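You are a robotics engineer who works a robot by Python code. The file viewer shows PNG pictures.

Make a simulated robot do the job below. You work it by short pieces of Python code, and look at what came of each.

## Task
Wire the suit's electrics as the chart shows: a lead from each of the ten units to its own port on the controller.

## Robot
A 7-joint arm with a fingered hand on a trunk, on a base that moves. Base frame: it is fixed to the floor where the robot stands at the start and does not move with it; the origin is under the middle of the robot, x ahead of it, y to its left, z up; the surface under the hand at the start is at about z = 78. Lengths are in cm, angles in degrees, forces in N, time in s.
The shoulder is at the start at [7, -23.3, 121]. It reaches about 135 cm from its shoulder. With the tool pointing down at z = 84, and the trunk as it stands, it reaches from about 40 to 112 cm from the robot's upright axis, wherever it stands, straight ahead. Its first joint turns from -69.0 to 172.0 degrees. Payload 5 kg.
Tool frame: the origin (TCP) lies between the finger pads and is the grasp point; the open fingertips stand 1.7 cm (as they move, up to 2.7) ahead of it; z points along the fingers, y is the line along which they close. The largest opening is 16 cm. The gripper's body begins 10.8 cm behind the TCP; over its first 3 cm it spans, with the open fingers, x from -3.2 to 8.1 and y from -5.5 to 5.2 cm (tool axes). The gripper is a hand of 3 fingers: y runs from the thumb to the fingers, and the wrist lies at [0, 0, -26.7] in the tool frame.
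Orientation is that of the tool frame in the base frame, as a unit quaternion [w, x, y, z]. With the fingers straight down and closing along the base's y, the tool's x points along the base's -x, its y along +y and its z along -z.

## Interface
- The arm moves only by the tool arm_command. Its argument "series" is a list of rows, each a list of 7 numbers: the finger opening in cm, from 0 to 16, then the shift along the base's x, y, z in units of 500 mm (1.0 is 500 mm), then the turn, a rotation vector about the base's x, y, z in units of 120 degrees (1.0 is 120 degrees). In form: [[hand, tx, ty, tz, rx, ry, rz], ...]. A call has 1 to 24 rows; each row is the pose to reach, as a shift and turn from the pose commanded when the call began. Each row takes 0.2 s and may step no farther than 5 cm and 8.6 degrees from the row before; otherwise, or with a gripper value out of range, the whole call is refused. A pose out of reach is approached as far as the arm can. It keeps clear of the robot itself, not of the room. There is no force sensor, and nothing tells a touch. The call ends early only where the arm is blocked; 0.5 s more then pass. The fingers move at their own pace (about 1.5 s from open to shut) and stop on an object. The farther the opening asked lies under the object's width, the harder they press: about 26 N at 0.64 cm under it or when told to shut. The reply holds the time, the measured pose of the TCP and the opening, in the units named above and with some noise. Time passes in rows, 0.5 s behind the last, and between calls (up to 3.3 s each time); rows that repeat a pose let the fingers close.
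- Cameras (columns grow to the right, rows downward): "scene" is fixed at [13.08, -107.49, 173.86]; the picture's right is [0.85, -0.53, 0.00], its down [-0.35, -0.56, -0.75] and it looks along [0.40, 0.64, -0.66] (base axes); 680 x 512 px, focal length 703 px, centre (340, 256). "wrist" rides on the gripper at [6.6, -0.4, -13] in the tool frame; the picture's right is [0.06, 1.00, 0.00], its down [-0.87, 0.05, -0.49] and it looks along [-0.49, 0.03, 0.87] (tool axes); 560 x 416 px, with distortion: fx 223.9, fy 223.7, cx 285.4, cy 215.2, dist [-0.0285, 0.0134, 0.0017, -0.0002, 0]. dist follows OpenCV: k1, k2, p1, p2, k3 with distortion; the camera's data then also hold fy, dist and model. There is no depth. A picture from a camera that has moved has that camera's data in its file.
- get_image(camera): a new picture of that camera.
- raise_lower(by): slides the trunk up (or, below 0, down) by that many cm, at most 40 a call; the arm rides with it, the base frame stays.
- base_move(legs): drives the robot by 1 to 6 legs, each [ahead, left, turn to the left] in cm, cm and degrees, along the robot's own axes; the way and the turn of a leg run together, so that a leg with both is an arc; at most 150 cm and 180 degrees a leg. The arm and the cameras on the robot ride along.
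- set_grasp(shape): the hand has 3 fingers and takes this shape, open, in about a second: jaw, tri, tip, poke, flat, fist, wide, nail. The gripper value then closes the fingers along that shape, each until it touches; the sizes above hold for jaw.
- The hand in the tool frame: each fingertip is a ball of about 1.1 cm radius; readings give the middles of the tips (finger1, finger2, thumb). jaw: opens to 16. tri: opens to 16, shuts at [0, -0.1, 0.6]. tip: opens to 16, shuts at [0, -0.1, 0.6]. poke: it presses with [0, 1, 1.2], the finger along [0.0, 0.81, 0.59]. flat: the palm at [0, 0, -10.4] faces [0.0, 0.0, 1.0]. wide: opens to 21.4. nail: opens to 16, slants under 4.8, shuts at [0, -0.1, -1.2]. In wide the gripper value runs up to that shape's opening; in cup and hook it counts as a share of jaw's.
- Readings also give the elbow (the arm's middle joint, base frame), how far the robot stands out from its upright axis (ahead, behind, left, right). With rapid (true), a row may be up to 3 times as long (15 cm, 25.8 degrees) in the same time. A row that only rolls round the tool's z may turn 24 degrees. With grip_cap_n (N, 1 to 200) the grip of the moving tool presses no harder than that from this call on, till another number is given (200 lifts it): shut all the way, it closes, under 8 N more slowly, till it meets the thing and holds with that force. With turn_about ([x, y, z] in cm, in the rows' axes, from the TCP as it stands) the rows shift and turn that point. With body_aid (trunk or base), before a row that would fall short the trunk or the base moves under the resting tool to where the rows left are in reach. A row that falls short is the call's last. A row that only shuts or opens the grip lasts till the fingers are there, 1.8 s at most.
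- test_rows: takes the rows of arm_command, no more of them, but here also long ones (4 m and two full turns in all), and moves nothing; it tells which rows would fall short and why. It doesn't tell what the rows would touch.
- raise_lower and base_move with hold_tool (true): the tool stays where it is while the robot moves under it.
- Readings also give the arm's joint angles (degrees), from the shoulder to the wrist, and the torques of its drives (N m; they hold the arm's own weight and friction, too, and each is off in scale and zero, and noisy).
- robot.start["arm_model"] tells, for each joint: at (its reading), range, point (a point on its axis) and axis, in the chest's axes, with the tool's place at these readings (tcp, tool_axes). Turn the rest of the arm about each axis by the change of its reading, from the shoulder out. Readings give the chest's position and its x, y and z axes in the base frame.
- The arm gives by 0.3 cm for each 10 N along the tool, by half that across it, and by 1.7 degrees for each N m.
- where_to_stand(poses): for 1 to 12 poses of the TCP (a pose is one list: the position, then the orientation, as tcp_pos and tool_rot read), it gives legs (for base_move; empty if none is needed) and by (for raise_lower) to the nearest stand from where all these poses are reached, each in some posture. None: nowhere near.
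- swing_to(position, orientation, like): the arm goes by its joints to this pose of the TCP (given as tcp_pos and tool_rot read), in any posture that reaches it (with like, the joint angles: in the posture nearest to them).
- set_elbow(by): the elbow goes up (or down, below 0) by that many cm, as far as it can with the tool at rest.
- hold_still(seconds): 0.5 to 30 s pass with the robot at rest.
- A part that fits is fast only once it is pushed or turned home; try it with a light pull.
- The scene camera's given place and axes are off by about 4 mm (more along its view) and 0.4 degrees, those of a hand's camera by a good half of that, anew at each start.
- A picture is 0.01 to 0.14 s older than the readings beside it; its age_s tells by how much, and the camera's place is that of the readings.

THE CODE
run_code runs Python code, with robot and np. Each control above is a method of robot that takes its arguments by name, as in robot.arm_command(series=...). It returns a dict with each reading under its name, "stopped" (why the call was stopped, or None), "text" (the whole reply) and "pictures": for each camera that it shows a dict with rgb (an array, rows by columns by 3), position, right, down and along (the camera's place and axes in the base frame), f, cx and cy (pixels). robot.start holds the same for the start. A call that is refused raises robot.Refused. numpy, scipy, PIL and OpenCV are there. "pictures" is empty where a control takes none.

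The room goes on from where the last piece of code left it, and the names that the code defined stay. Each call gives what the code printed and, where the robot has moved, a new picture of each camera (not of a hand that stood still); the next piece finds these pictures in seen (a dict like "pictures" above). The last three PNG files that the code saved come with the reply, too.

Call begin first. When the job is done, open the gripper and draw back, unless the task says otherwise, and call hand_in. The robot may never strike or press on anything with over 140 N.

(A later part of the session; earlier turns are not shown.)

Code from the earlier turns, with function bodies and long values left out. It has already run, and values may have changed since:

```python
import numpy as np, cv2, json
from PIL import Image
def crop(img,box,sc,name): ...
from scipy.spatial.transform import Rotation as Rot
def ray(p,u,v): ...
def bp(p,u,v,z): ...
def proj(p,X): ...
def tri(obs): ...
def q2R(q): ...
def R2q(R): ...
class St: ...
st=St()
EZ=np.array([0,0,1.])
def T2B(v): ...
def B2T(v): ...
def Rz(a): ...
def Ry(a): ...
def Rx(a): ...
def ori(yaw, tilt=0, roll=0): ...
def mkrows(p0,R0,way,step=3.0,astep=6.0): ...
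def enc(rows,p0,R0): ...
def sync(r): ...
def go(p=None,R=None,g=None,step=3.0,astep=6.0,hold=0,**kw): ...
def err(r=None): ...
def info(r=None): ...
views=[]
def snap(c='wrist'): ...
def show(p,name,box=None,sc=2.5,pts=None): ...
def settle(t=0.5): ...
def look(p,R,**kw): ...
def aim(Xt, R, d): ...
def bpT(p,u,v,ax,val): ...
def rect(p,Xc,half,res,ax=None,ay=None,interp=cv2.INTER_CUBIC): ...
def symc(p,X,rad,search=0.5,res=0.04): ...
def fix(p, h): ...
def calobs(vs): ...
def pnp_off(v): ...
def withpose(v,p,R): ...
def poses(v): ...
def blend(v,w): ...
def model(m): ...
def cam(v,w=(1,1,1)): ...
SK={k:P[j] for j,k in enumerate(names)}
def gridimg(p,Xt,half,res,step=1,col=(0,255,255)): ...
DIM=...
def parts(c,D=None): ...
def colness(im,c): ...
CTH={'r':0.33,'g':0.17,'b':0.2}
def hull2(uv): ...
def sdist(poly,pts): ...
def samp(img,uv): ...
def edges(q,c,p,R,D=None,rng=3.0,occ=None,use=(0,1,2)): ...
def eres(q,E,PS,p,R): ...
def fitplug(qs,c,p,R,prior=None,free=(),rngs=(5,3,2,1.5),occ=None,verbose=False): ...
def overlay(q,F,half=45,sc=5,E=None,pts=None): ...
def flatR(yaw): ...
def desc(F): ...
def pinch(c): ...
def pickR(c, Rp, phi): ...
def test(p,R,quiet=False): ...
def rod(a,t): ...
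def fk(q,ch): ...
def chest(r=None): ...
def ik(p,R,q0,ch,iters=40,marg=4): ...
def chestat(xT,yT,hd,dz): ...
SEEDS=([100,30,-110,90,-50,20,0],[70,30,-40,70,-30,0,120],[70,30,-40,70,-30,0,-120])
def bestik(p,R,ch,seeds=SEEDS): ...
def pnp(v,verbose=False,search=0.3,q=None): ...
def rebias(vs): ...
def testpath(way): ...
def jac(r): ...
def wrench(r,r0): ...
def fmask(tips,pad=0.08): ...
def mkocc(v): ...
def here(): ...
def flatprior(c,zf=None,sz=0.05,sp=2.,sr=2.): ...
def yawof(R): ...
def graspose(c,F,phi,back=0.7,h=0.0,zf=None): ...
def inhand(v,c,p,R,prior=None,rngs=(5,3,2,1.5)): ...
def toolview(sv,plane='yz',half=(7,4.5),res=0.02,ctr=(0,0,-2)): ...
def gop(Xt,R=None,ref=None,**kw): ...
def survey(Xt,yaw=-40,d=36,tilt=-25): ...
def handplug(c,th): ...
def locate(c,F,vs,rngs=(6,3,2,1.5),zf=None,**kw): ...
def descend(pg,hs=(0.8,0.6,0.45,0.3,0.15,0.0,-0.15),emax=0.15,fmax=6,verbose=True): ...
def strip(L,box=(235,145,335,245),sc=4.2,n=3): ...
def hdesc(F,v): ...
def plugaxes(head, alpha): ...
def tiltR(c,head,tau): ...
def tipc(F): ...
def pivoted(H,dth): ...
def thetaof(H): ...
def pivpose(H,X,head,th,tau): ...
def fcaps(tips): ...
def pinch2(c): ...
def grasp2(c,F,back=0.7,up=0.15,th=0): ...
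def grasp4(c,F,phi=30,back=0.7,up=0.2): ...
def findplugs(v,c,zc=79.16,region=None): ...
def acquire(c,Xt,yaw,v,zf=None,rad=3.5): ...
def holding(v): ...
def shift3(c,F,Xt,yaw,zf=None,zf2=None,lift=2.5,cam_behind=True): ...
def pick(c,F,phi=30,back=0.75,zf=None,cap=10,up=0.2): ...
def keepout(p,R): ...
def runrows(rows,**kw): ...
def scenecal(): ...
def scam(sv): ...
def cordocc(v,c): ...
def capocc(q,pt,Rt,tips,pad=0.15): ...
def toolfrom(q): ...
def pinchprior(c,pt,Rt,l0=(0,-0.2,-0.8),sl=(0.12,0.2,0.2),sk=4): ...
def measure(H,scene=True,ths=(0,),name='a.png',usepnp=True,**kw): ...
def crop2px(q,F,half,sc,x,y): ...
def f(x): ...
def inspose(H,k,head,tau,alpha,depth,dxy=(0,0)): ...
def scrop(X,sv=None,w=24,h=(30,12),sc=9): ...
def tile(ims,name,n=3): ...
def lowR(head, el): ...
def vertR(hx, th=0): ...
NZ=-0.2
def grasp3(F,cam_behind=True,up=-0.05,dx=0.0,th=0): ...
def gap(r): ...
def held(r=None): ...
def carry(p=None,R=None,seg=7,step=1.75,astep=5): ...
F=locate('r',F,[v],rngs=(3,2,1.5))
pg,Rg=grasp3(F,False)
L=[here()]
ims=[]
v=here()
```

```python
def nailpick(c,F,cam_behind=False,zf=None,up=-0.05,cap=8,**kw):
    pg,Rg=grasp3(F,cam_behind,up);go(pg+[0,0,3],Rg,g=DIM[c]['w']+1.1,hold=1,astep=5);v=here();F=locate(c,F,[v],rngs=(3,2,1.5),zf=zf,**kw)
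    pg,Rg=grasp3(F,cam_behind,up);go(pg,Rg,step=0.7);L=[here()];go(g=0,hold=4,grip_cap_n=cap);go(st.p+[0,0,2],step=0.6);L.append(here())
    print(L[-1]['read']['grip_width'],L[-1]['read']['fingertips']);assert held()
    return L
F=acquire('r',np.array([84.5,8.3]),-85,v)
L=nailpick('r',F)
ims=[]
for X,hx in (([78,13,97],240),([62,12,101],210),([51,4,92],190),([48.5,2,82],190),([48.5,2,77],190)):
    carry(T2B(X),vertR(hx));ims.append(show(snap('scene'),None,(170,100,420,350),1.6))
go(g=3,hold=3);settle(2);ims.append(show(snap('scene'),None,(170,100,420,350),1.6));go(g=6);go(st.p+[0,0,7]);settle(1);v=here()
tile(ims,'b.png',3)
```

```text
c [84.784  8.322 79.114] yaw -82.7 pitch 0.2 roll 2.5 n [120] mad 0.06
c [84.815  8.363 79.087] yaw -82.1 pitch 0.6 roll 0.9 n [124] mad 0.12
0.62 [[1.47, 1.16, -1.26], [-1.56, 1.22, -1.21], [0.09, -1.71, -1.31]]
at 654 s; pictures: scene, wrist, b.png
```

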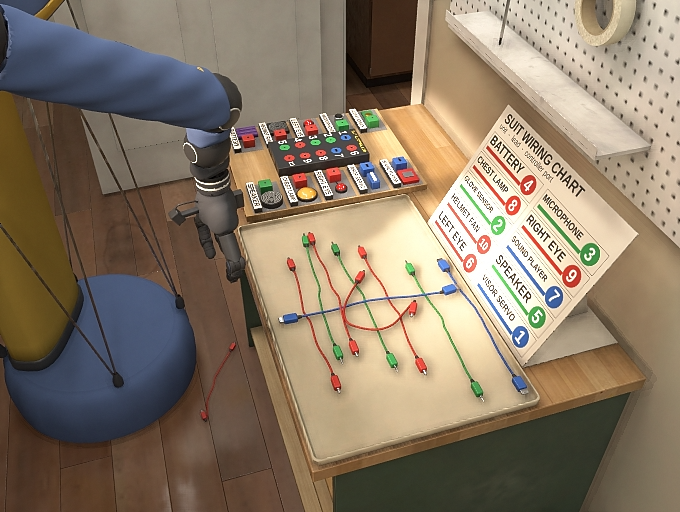

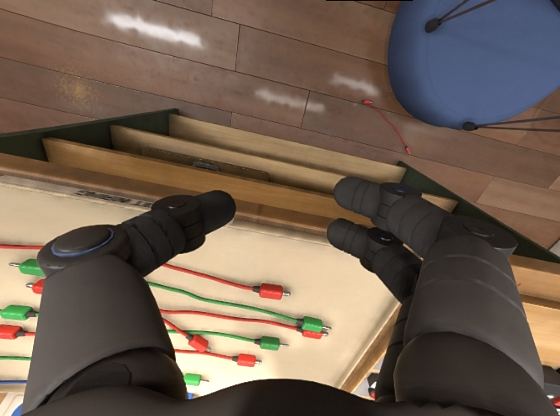

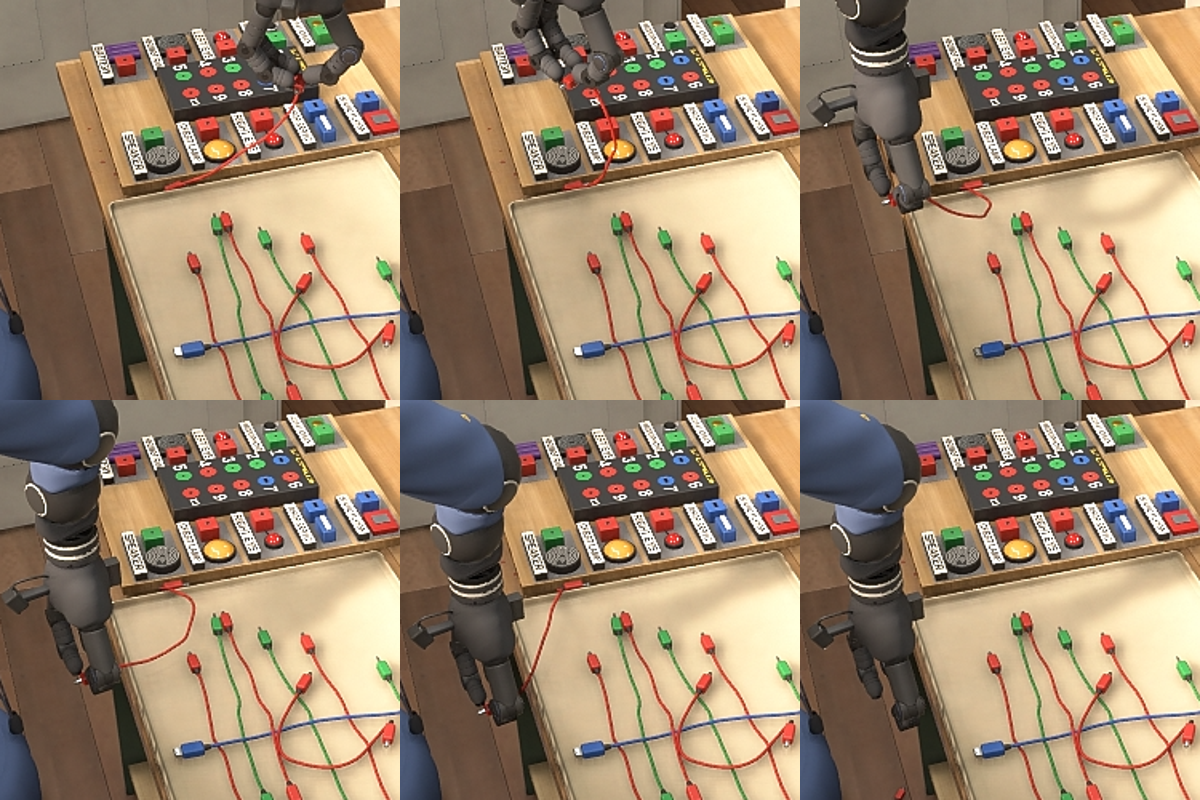

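```python
sv=scam(snap('scene'))
for u in ((232,346),(204,415),(213,380),(195,325),(100,440)): print(u,B2T(bp(sv,*u,0.65)))
print('base',B2T([26.87,52.54,0]))
show(sv,'a.png',(170,320,290,440),7)
go(st.p+T2B([-3,0,12]));info()
```

```text
(232, 346) [50.378 56.158  0.65 ]
(204, 415) [37.717 31.729  0.65 ]
(213, 380) [42.296 44.021  0.65 ]
(195, 325) [40.081 68.966  0.65 ]
(100, 440) [ 7.74 31.67  0.65]
base [11.81  57.819  0.   ]
t 655.0 T [45.34   2.158 95.98 ] err [-0.112  0.195 -0.02 ] [-0.12  -0.109  0.04 ] w 5.99 J [91.1, 69.7, -117.9, 127.5, -67.9, -16.0, 25.5] elb [8.69, -25.91, 148.47]
at 655 s; pictures: scene, wrist, a.png
```

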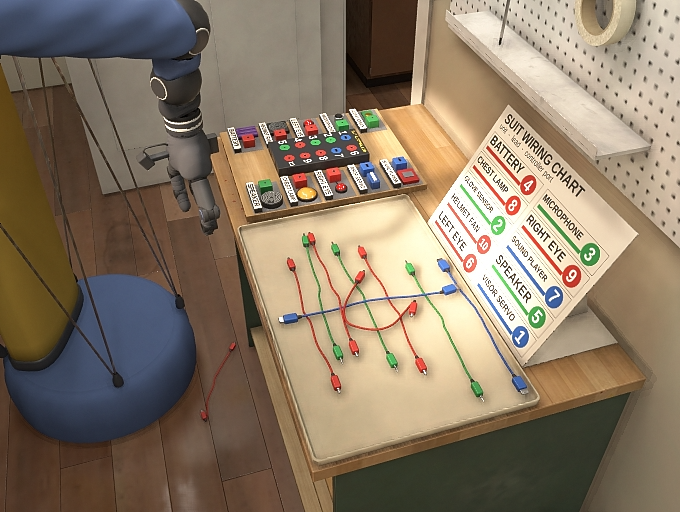

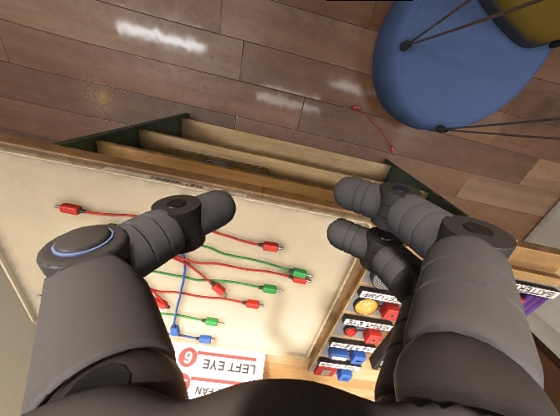

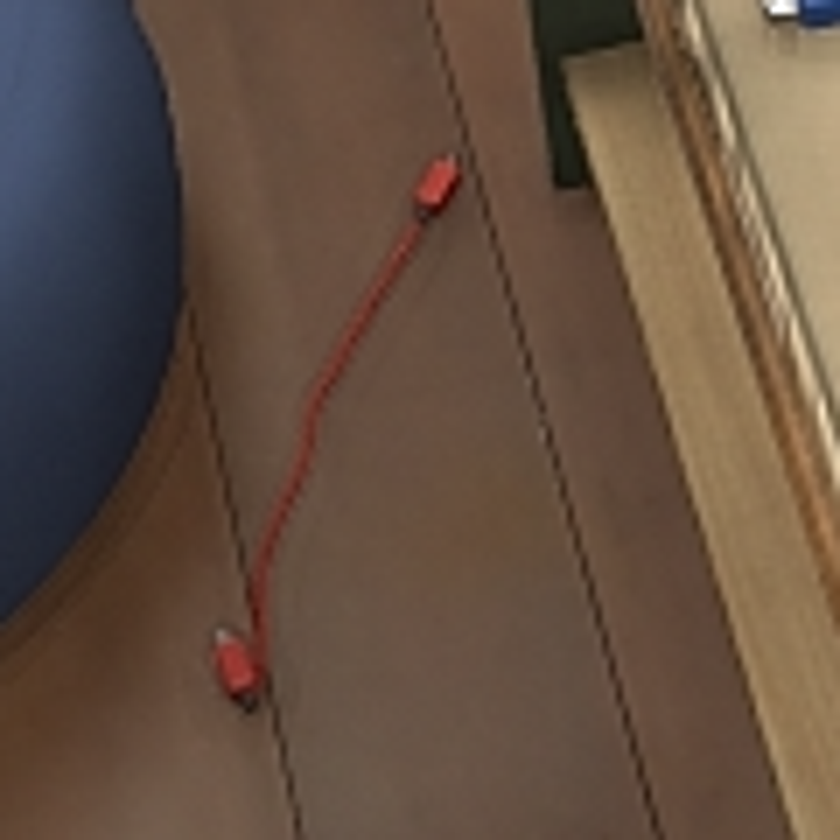

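```python
for stand in [(5,98,-40,-50),(5,98,-19,-50),(0,90,-30,-45),(5,98,-55,-50)]:
    ch=chestat(*stand);print(stand)
    for hx in (100,280):
      for z in (0.7,25):
        b=bestik(T2B([37.7,31.7,z]),vertR(hx),ch,SEEDS+([80,40,-120,90,-60,0,-30],))
        print('  ',hx,z,b and (round(b[0]),b[1].round().tolist(),B2T(b[2][3]).round().tolist()))
print(robot.where_to_stand(poses=[list(T2B([37.7,31.7,0.7]))+R2q(vertR(100))])['text'])
```

```text
(5, 98, -40, -50)
   100 0.7 (22, [71.0, 46.0, -106.0, 96.0, -62.0, -16.0, 89.0], [1.0, 22.0, 57.0])
   100 25 (15, [100.0, 49.0, -117.0, 113.0, -69.0, -1.0, 102.0], [-0.0, 20.0, 76.0])
   280 0.7 (24, [73.0, 45.0, -109.0, 97.0, -60.0, -15.0, -91.0], [2.0, 21.0, 58.0])
   280 25 (15, [100.0, 49.0, -117.0, 113.0, -69.0, -1.0, -78.0], [-0.0, 20.0, 76.0])
(5, 98, -19, -50)
   100 0.7 (29, [64.0, 71.0, -104.0, 106.0, -55.0, -18.0, 91.0], [5.0, 18.0, 61.0])
   100 25 (9, [102.0, 79.0, -118.0, 122.0, -75.0, -6.0, 102.0], [-1.0, 18.0, 72.0])
   280 0.7 (30, [66.0, 71.0, -107.0, 106.0, -54.0, -17.0, -88.0], [6.0, 18.0, 61.0])
   280 25 (9, [103.0, 79.0, -119.0, 122.0, -75.0, -6.0, -78.0], [-1.0, 18.0, 72.0])
(0, 90, -30, -45)
   100 0.7 (25, [64.0, 49.0, -104.0, 99.0, -59.0, -21.0, 96.0], [5.0, 14.0, 58.0])
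   100 25 (15, [93.0, 54.0, -115.0, 118.0, -69.0, -8.0, 112.0], [4.0, 11.0, 77.0])
   280 0.7 (27, [66.0, 48.0, -108.0, 99.0, -57.0, -20.0, -83.0], [6.0, 14.0, 59.0])
   280 25 (15, [94.0, 54.0, -116.0, 118.0, -69.0, -8.0, -68.0], [4.0, 11.0, 77.0])
(5, 98, -55, -50)
   100 0.7 (20, [74.0, 27.0, -108.0, 88.0, -64.0, -13.0, 85.0], [0.0, 26.0, 56.0])
   100 25 (17, [99.0, 29.0, -116.0, 104.0, -67.0, 3.0, 99.0], [-1.0, 24.0, 77.0])
   280 0.7 (22, [75.0, 26.0, -111.0, 88.0, -62.0, -12.0, -94.0], [1.0, 26.0, 57.0])
   280 25 (17, [99.0, 29.0, -116.0, 104.0, -67.0, 3.0, -81.0], [-1.0, 24.0, 77.0])
legs: []
by: -40.0
at 655 s; pictures: scene, wrist
```

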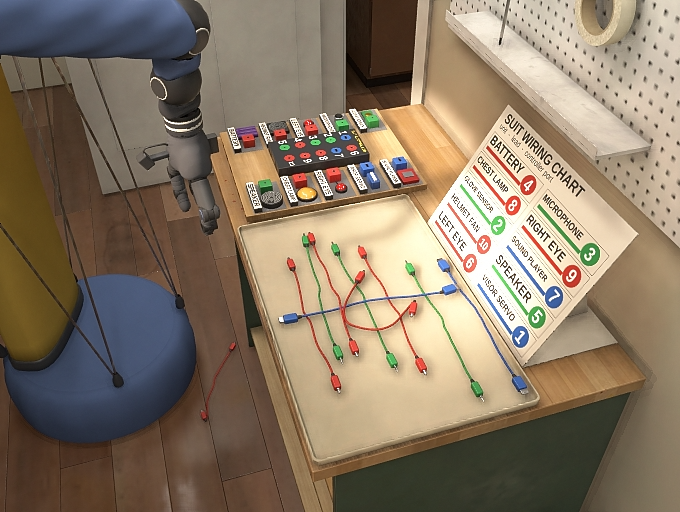

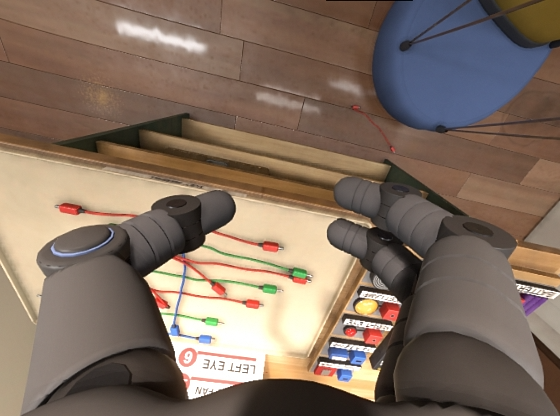

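```python
def drive(dT,turn=0):
    r=st.last;hd=np.radians(r['robot x, y, heading'][2]);d=T2B([dT[0],dT[1],0])
    legs=[[float(d[0]*np.cos(hd)+d[1]*np.sin(hd)),float(-d[0]*np.sin(hd)+d[1]*np.cos(hd)),0]]
    if turn: legs.append([0,0,turn])
    r=robot.base_move(legs=legs);sync(r);print(r['stopped'],B2T(r['robot x, y, heading'][:2]+[0]),r['robot x, y, heading'][2],B2T(st.p));return r
def trunk(by):
    r=robot.raise_lower(by=by);sync(r);print(r['stopped'],B2T(st.p),r['trunk travel left (down, up)']);return r
go(R=vertR(130),g=4)
drive([-8,32]);trunk(-38);info()
```

```text
None [ 3.643 90.018  0.   ] -34.9 [37.426 33.711 95.82 ]
None [37.44  33.922 58.   ] [-50.9, 43.1]
t 664.6 T [37.44  33.922 58.   ] err [0. 0. 0.] [0. 0. 0.] w 4.01 J [90.1, 69.8, -116.3, 127.0, -68.8, -15.6, 85.1] elb [9.19, 7.02, 110.06]
at 665 s; pictures: scene, wrist
```

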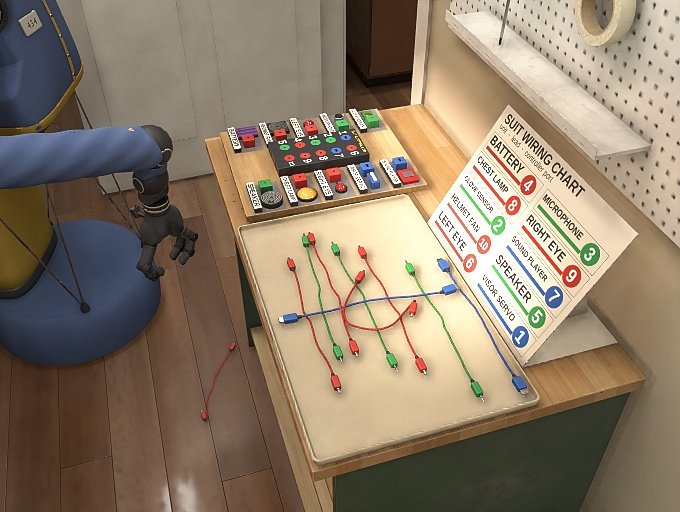

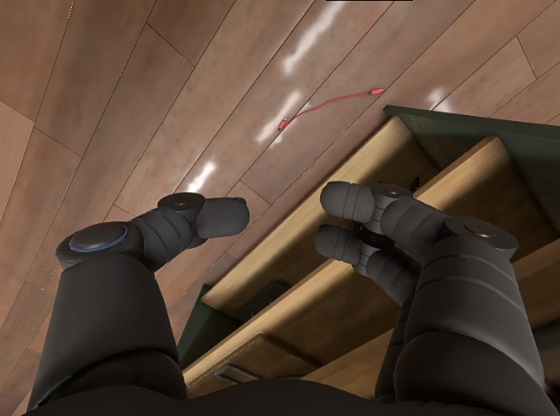

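```python
trunk(-40)
vs=[]
for X,hx in (([37.7,31.7,12],110),([37.7,30,8],100),([36,31.7,7],140),([37.7,33,6],80)):
    go(T2B(X),vertR(hx));vs.append(here())
rebias(vs);info()
F=acquire('r',np.array([37.7,31.7]),100,vs[-1],zf=0)
F=locate('r',F,vs,zf=0,sz=1)
Image.fromarray(np.hstack([overlay(cam(v),F,35,5) for v in vs])).save('a.png')
```

```text
None [37.475 33.87  18.   ] [-10.9, 83.1]
bias [-0.048  0.118 -0.05 ] [-0.028 -0.108 -0.105]
t 678.1 T [37.538 33.119  6.02 ] err [-0.076  0.04   0.07 ] [-0.074  0.27  -0.139] w 4.01 J [77.7, 66.0, -116.8, 117.2, -57.6, -21.3, 127.0] elb [12.13, 7.42, 64.72]
c [37.814 31.773  0.641] yaw 98.9 pitch 0.1 roll -1.1 n [93] mad 0.09
c [37.796 31.842  0.745] yaw 99.3 pitch -0.7 roll 1.2 n [77, 94, 83, 92] mad 0.10
at 678 s; pictures: scene, wrist, a.png
```

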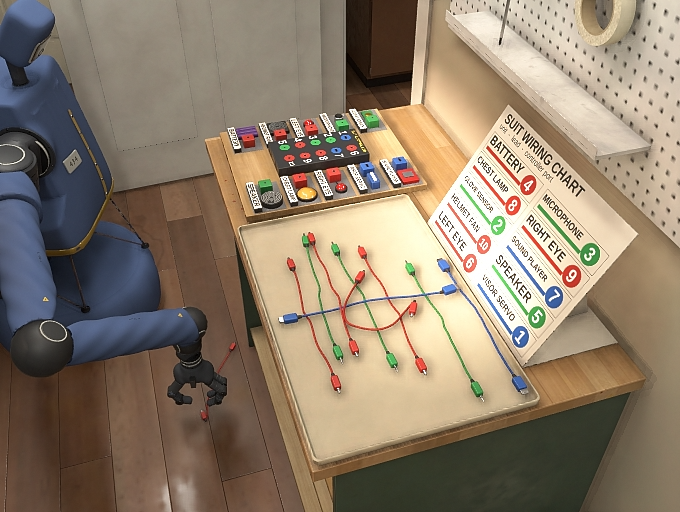

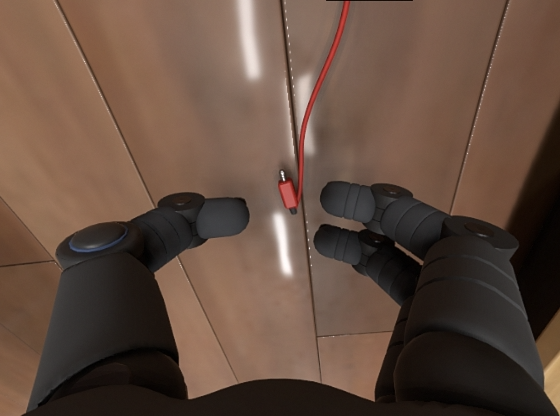

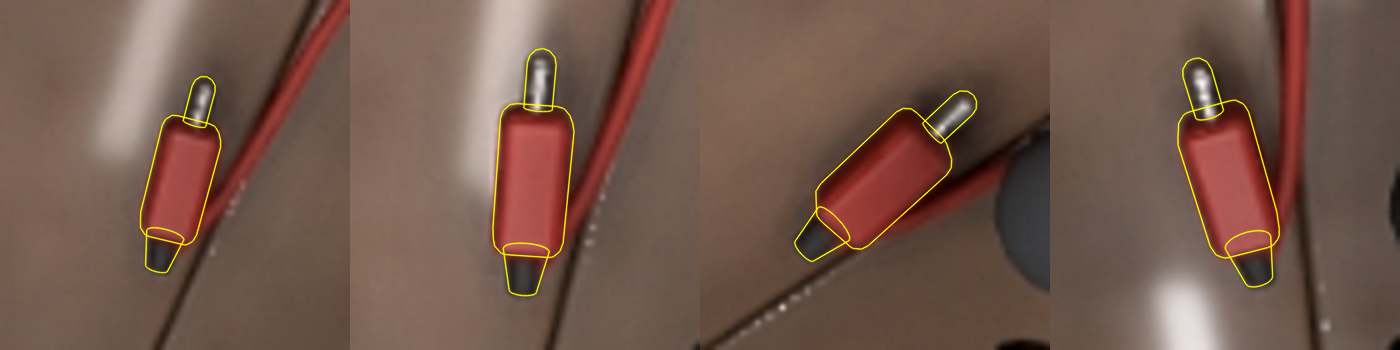

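```python
L=nailpick('r',F,zf=0.05)
carry(T2B([37,29.5,2.2]),vertR(175));carry(T2B([37,29,2.2]),vertR(250));carry(T2B([37,29,0.95]),step=0.6);go(g=2.8,hold=3);go(st.p+[0,0,3.5]);v=here()
F=acquire('r',np.array([37,29]),250,v,zf=0.05)
L+=nailpick('r',F,zf=0.05)
strip(L,box=(230,150,330,250),sc=3.4,n=4)
```

```text
c [37.837 31.792  0.69 ] yaw 99.8 pitch 0.1 roll -1.4 n [107] mad 0.05
0.47 [[1.49, 1.22, -1.19], [-1.45, 1.14, -1.07], [-0.04, -1.55, -1.32]]
c [37.103 28.945  0.678] yaw -112.5 pitch -0.4 roll 0.5 n [120] mad 0.13
c [37.072 29.034  0.683] yaw -113.3 pitch -0.0 roll 0.7 n [124] mad 0.10
0.49 [[1.51, 1.2, -1.17], [-1.5, 1.17, -1.15], [-0.02, -1.59, -1.3]]
at 705 s; pictures: scene, wrist, a.png
```

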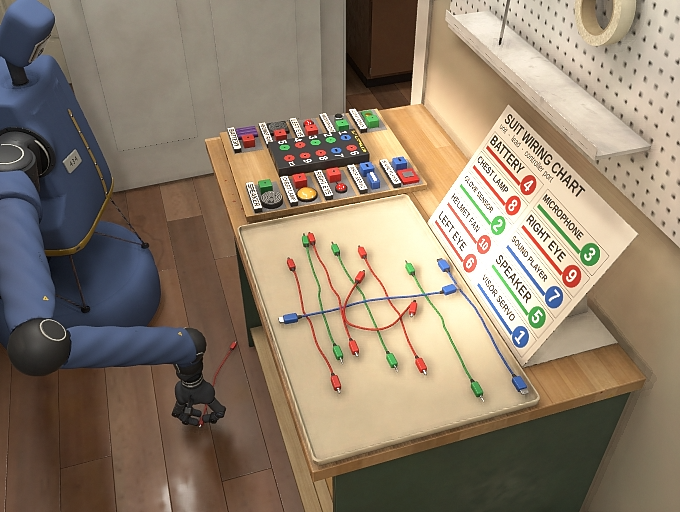

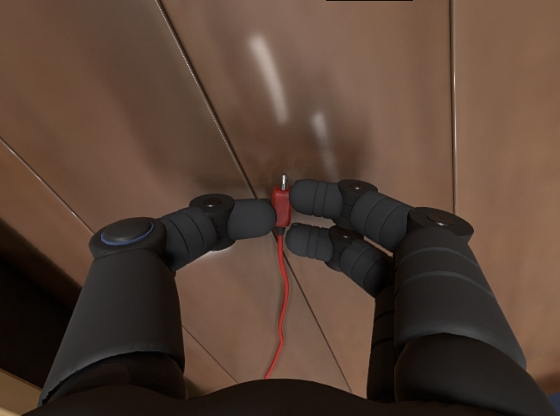

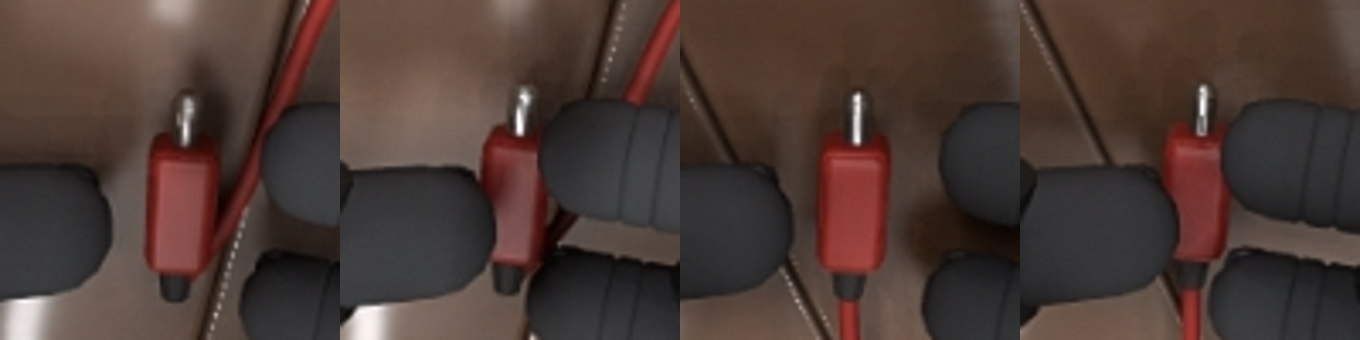

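```python
for X,hx in (([40,36,14],230),([42,42,26],210),([41,42,36],200)): carry(T2B(X),vertR(hx))
for by in (40,40):
    trunk(by);assert held()
carry(T2B([41,38,119]));info()
```

```text
None [41.135 41.946 75.91 ] [-49.9, 44.1]
None [ 41.018  41.882 115.87 ] [-89.9, 4.1]
t 724.6 T [ 40.955  38.263 119.07 ] err [0.027 0.265 0.07 ] [0. 0. 0.] w 0.41 J [121.7, 63.9, -122.4, 136.3, -78.1, 6.4, 30.1] elb [12.38, 8.11, 163.84]
at 725 s; pictures: scene, wrist
```

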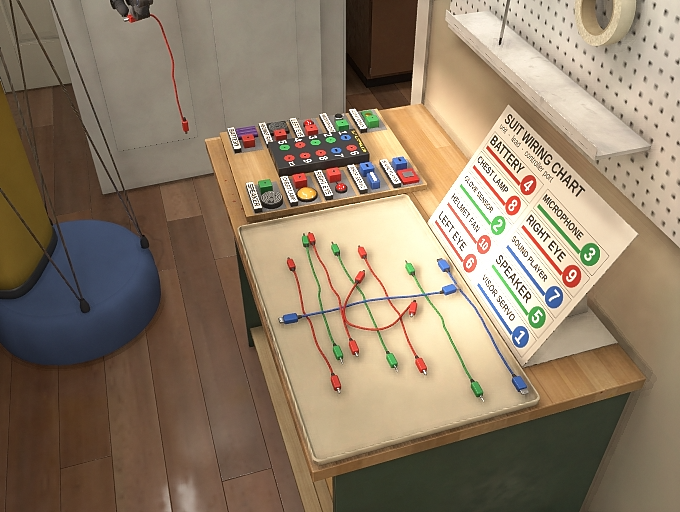

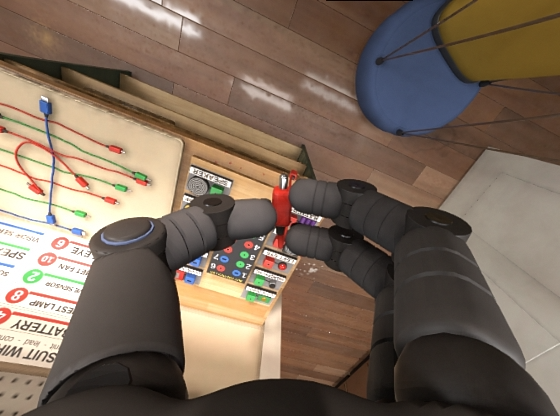

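```python
drive([8.2,-32]);assert held()
carry(T2B([62,8,119]),vertR(180));carry(T2B([72,10,116]));ims=[];vs=[]
for i in range(3):
    settle(3);ims.append(show(snap('scene'),None,(280,20,420,260),3.2));vs.append(here());carry(st.p+[0,0,0.3])
rebias(vs);tile(ims,'b.png');print(vs[-1]['read'])
```

```text
None [11.653 57.671  0.   ] -35.2 [ 48.706   5.917 119.03 ]
bias [-0.019 -0.038  0.036] [-0.236  0.061  0.378]
{'fingertips': [[1.49, 1.34, -1.13], [-1.54, 1.32, -1.11], [0.0, -1.49, -1.32]], 'grip_width': 0.45, 'joint angles': [111.9, 41.2, -119.1, 109.9, -71.2, 10.4, 47.0], 'joint torques': [40.24, -4.39, 15.76, -3.71, 0.25, 0.31, 0.13]}
at 750 s; pictures: scene, wrist, b.png
```

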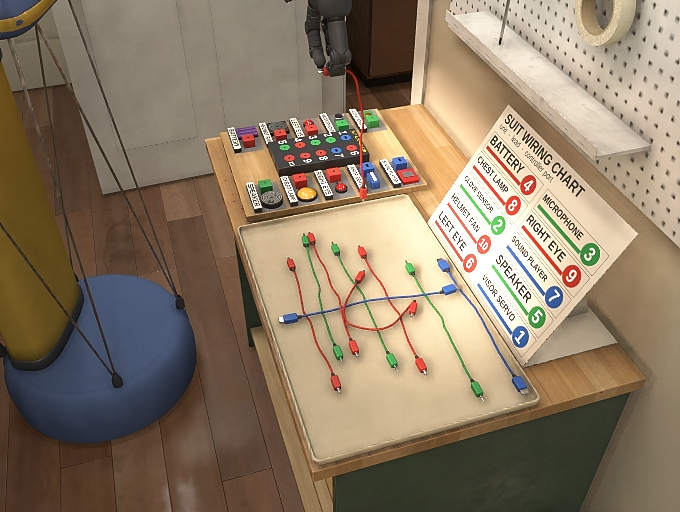

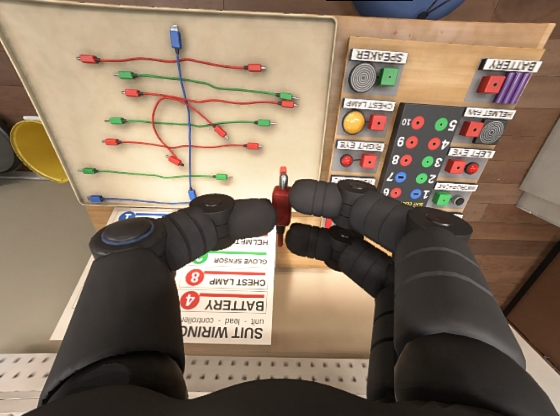

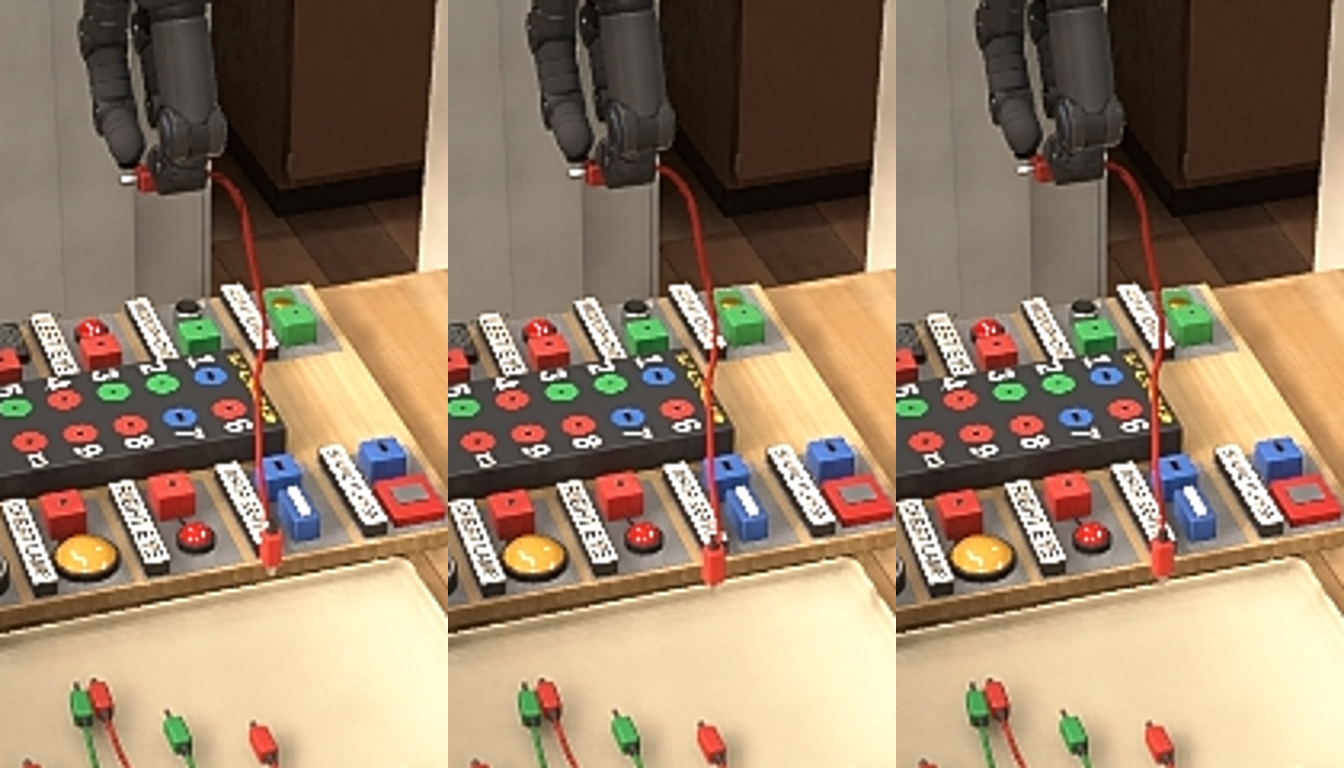

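```python
def hangR(yaw=0):
    a=-EZ;x=T2B([np.cos(np.radians(yaw)),np.sin(np.radians(yaw)),0]);return np.c_[x,np.cross(a,x),a]
def hangprior(s=8): return lambda p,R:np.degrees(R[:2,2])/s
def blob(q,c,X,rad=14,open_=3):
    u=proj(q,X);x0,y0=int(u[0]-rad),int(u[1]-rad);m=(colness(q['rgb'][max(y0,0):y0+2*rad,max(x0,0):x0+2*rad],c)>CTH[c]).astype(np.uint8)
    m=cv2.morphologyEx(m,cv2.MORPH_OPEN,np.ones((open_,open_),np.uint8));n,lab,stt,cen=cv2.connectedComponentsWithStats(m)
    if n<2: return None
    i=1+np.argmax(stt[1:,4]);return cen[i]+[max(x0,0),max(y0,0)]
carry(T2B([72,8,113.5]),vertR(180,20),step=0.5,astep=1.8,seg=24)
Xg=T2B([77,8,82.5]);tr=[]
for i in range(16):
    v=here();sv=scam(snap('scene'));q=cam(v)
    u1=blob(sv,'r',Xg,22);u2=blob(q,'r',Xg,22)
    if u1 is not None and u2 is not None: X=tri([(sv,*u1),(q,*u2)]);print(st.last['time'],B2T(X),u1,u2)
Image.fromarray(np.hstack([show(sv,None,(u1[0]-30,u1[1]-30,u1[0]+30,u1[1]+30),9),show(q,None,(u2[0]-30,u2[1]-30,u2[0]+30,u2[1]+30),9)])).save('a.png')
```

```text
753.4 [75.685  4.67  88.717] [368.046 206.169] [266.314  83.714]
754.2 [75.659  4.649 88.733] [368.046 206.169] [266.129  83.355]
754.7 [75.659  4.649 88.734] [368.046 206.169] [266.129  83.355]
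755.2 [75.658  4.646 88.736] [368.046 206.169] [266.129  83.355]
755.7 [75.658  4.646 88.736] [368.046 206.169] [266.129  83.355]
756.2 [75.659  4.649 88.733] [368.046 206.169] [266.129  83.355]
756.7 [75.659  4.649 88.733] [368.046 206.169] [266.129  83.355]
757.2 [75.659  4.649 88.734] [368.046 206.169] [266.129  83.355]
757.7 [75.658  4.646 88.736] [368.046 206.169] [266.129  83.355]
758.2 [75.659  4.649 88.733] [368.046 206.169] [266.129  83.355]
758.8 [75.658  4.646 88.736] [368.046 206.169] [266.129  83.355]
759.3 [75.658  4.646 88.736] [368.046 206.169] [266.129  83.355]
759.8 [75.659  4.649 88.733] [368.046 206.169] [266.129  83.355]
760.3 [75.659  4.649 88.733] [368.046 206.169] [266.129  83.355]
760.8 [75.658  4.645 88.737] [368.046 206.169] [266.129  83.355]
761.3 [75.659  4.649 88.734] [368.046 206.169] [266.129  83.355]
at 761 s; pictures: scene, wrist, a.png
```

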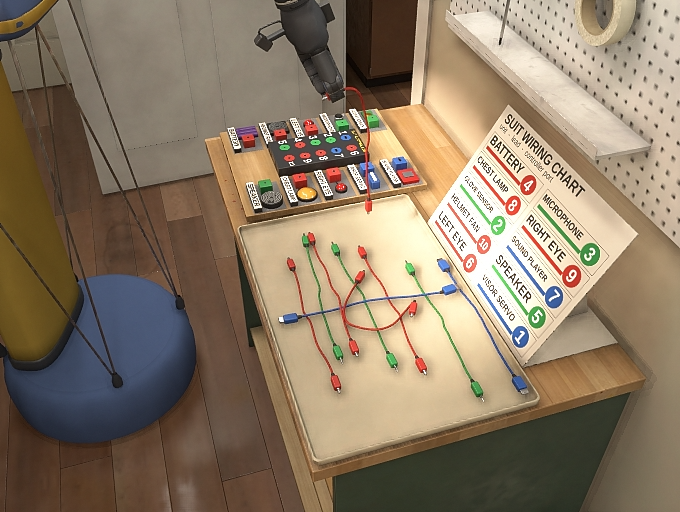

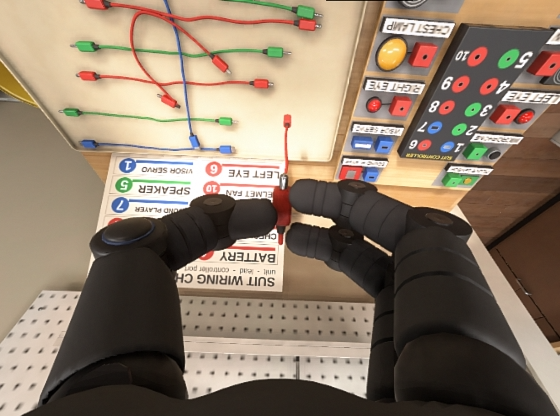

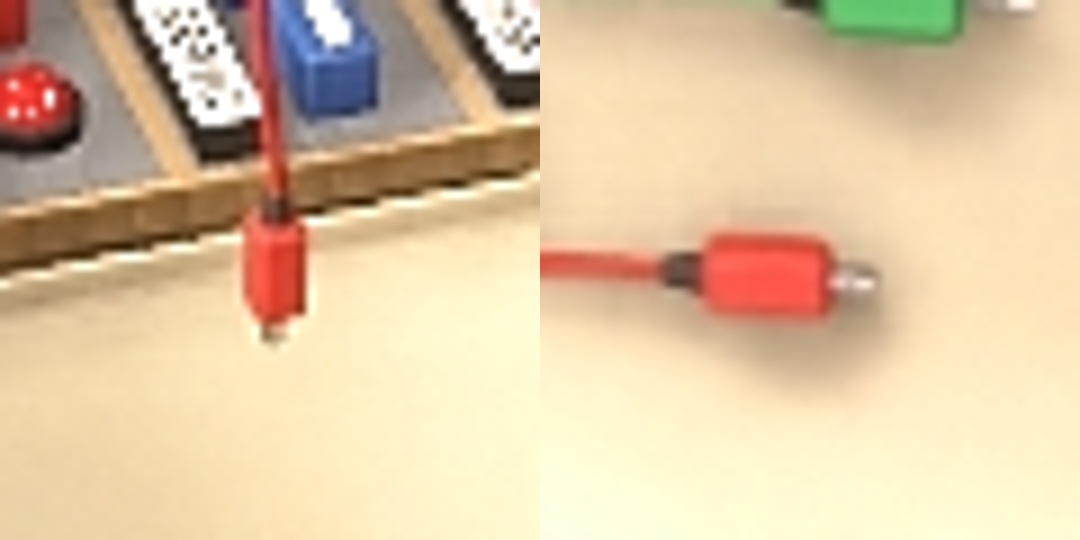

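```python
def fithang(c,X,q,sv,occ=None,yaws=(0,22,45,67),s=6,rngs=(2,1.5,1.5),R0=None):
    best=None
    for R_ in ([hangR(y) for y in (yaws if c!='b' else list(yaws)+[y+90 for y in yaws])] if R0 is None else [R0]):
        F=fitplug([q,sv],c,X,R_,prior=hangprior(s),rngs=rngs,occ=occ)
        sc=sum(np.exp(-(eres(qq,E[E[:,0]<1],parts(c),F['p'],F['R'])/0.25)**2).sum() for qq,E in zip((q,sv),F['Es']) if len(E))
        if best is None or sc>best[0]: best=(sc,F)
    F=best[1];x=B2T(F['R'][:,0]);print('hang c',B2T(F['p']),'tip',B2T(tipc(F)),'axis',B2T(F['R'][:,2]),'yaw %.0f'%np.degrees(np.arctan2(x[1],x[0])),F['n'],'mad %.2f'%F['mad'])
    return F
q=pnp(v,True)[0];q.pop('f32',None);X=tri([(sv,*u1),(q,287.5,120.5)]);print(B2T(X))
Fh=fithang('r',X,q,sv)
Image.fromarray(np.hstack([overlay(sv,Fh,18,15,Fh['Es'][1]),overlay(q,Fh,18,15,Fh['Es'][0])])).save('a.png');print(B2T(tipc(Fh)-st.p))
```

```text
pnp 16 rot [-0.104 -0.07  -0.062] shift [-0.066 -0.049 -0.113] res 0.039064181560861666
[79.309  8.186 86.573]
hang c [79.227  8.073 86.93 ] tip [79.286  8.101 84.904] axis [ 0.029  0.014 -0.999] yaw 1 [33, 46] mad 0.09
[  7.286   0.101 -28.596]
at 761 s; pictures: a.png
```

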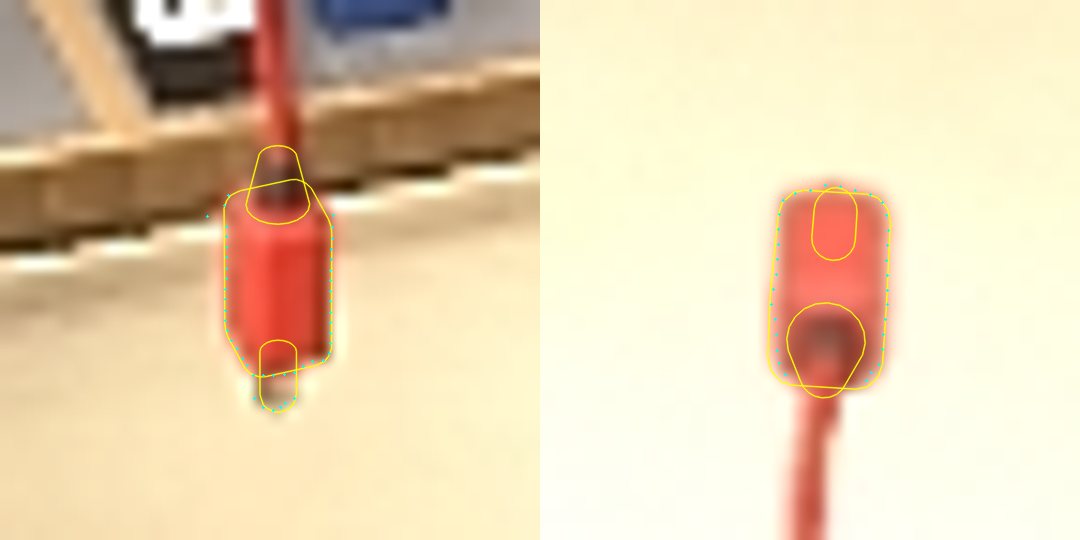

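```python
dh=tipc(Fh)-st.p;Rrel=Fh['R']
def smooth(p,R=None,T=None,vmax=0.9,hold=0):
    R=st.R if R is None else R;p=np.array(p,float);d=np.linalg.norm(p-st.p);rv=Rot.from_matrix(R@st.R.T).as_rotvec()
    n=T or int(max(6,np.ceil(1.6*d/vmax),np.ceil(1.6*np.degrees(np.linalg.norm(rv))/4)));p0,R0=st.p.copy(),st.R.copy()
    ss=0.5-0.5*np.cos(np.pi*np.arange(1,n+1)/n);rows=[(p0+(p-p0)*k,Rot.from_rotvec(rv*k).as_matrix()@R0,st.g) for k in ss]
    return runrows(rows+[rows[-1]]*hold)
def hmeas(c,X,R0=None,name='a.png',wait=2.5,s=3):
    settle(wait);v=here();q=pnp(v,True)[0];q.pop('f32',None);sv=scam(snap('scene'))
    F=fithang(c,X,q,sv,R0=R0,s=s,rngs=(3,2,1.5,1.5))
    if name: Image.fromarray(np.hstack([overlay(sv,F,18,15,F['Es'][1]),overlay(q,F,18,15,F['Es'][0])])).save(name)
    return F,q,sv
smooth(st.p+[0,0,3]);smooth(T2B([90.5,36.2,84.5])-dh,vmax=2.5);assert held()
Fh,q,sv=hmeas('r',st.p+dh+[0,0,2.03],Rrel);print(B2T(tipc(Fh)-st.p));dh=tipc(Fh)-st.p
smooth(SK['6']+[0,0,1.0]-dh)
F2,q,sv=hmeas('r',st.p+dh+[0,0,2.03],Fh['R'],'b.png');print(B2T(tipc(F2)-SK['6']))
```

```text
pnp 11 rot [-0.077  0.054  0.005] shift [ 0.02  -0.015 -0.069] res 0.052083523488860806
hang c [90.15  36.335 86.373] tip [90.202 36.348 84.346] axis [ 0.026  0.006 -1.   ] yaw 2 [34, 45] mad 0.08
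[  6.989   0.249 -28.75 ]
pnp 13 rot [-0.184  0.095  0.066] shift [ 0.007 -0.017  0.054] res 0.042056544594580844
hang c [84.27  36.014 86.205] tip [84.253 36.054 84.178] axis [-0.008  0.02  -1.   ] yaw 24 [21, 13] mad 0.35
[-0.081 -0.221  1.672]
at 777 s; pictures: scene, wrist, a.png, b.png
```

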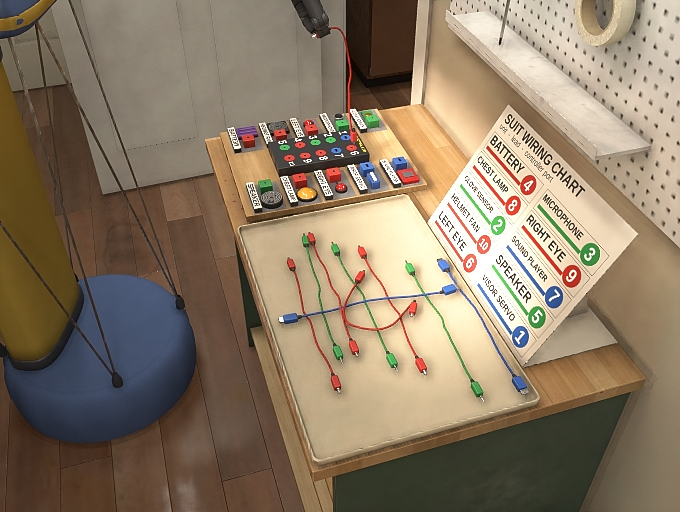

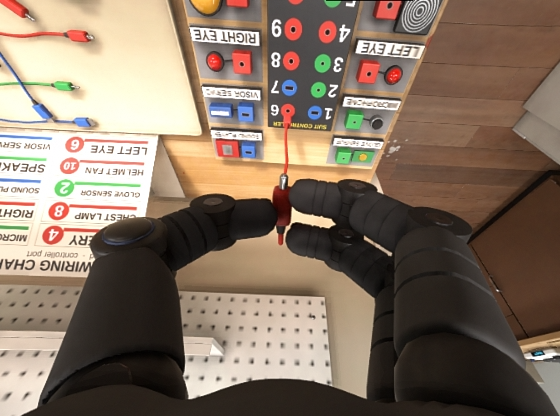

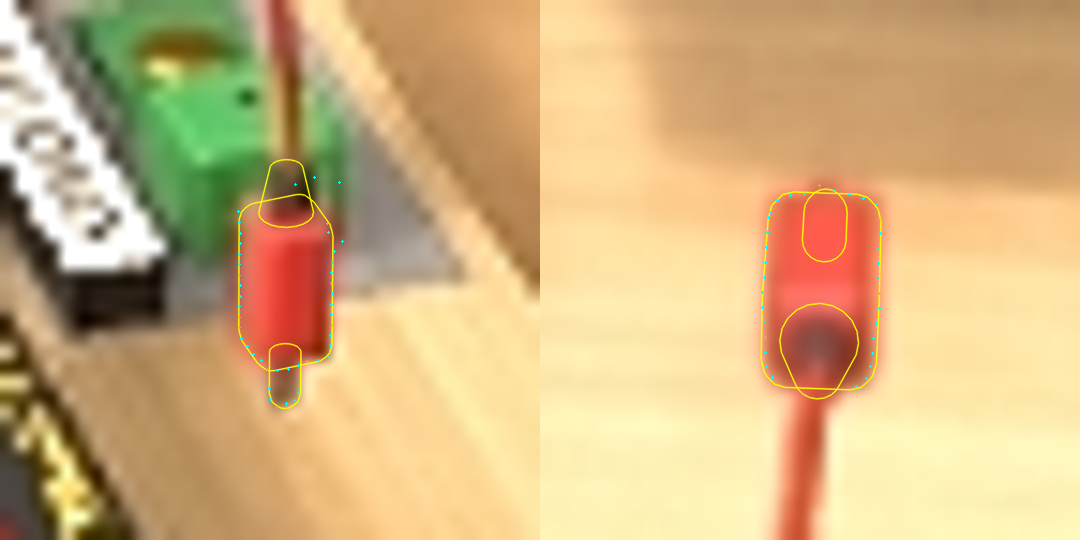

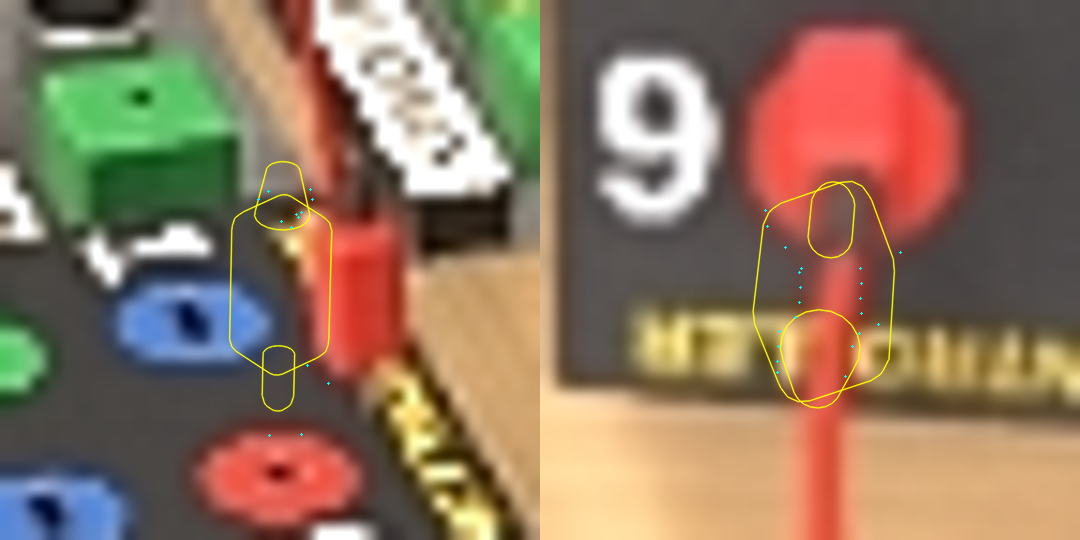

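```python
Xg=SK['6']+[0,0,3.2];ims=[]
for i in range(12):
    settle(0.5 if i<6 else 2.3);sv=scam(snap('scene'));ims.append(scrop(SK['6'],views[-1],16,(24,6),8));print(st.last['time'],end=' ')
tile(ims,'a.png',6)
```

```text
778.9 779.4 779.9 780.6 781.4 781.9 784.2 786.5 788.8 791.1 793.4 795.7
at 796 s; pictures: scene, wrist, a.png
```

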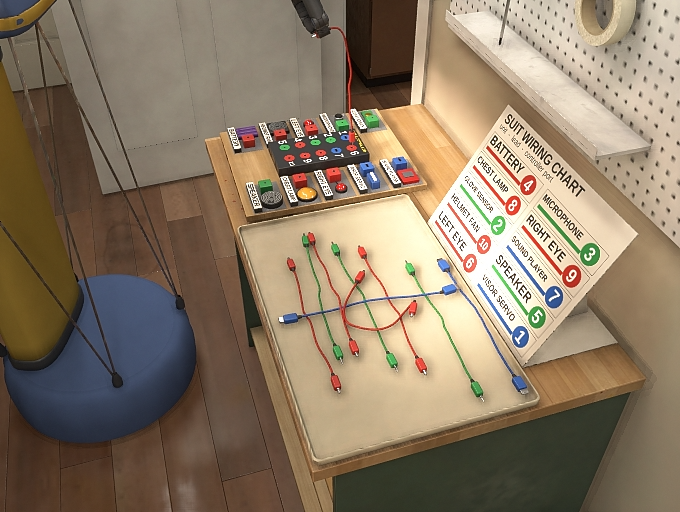

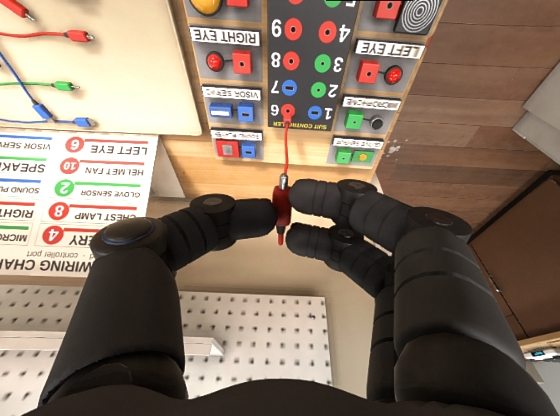

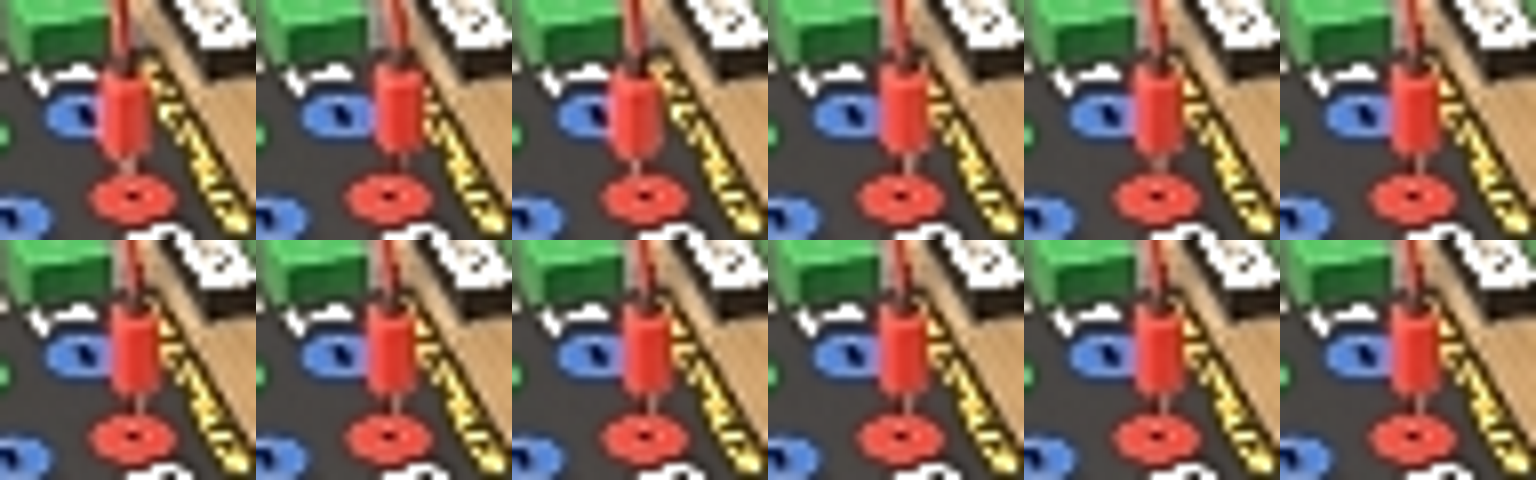

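```python
F2,q,sv=hmeas('r',SK['6']+T2B([0.2,0,3.0]),Fh['R'],'b.png',wait=0.5);e=tipc(F2)-SK['6'];print(B2T(e))
ims=[scrop(SK['6'],None,16,(24,6),10)]
if np.linalg.norm(e[:2])<0.5:
    smooth(st.p-e+[0,0,0.55],T=10);settle(4);ims.append(scrop(SK['6'],None,16,(24,6),10))
    for dz in (0.3,0.3,0.4,0.4):
        smooth(st.p-[0,0,dz],T=6);settle(1);ims.append(scrop(SK['6'],None,16,(24,6),10))
tile(ims,'a.png',3)
```

```text
pnp 13 rot [-0.192  0.098  0.056] shift [ 0.006 -0.014  0.053] res 0.04303826700485576
hang c [84.399 36.203 85.645] tip [84.387 36.186 83.618] axis [-0.006 -0.009 -1.   ] yaw -1 [24, 35] mad 0.14
[ 0.053 -0.09   1.112]
at 813 s; pictures: scene, wrist, b.png, a.png
```

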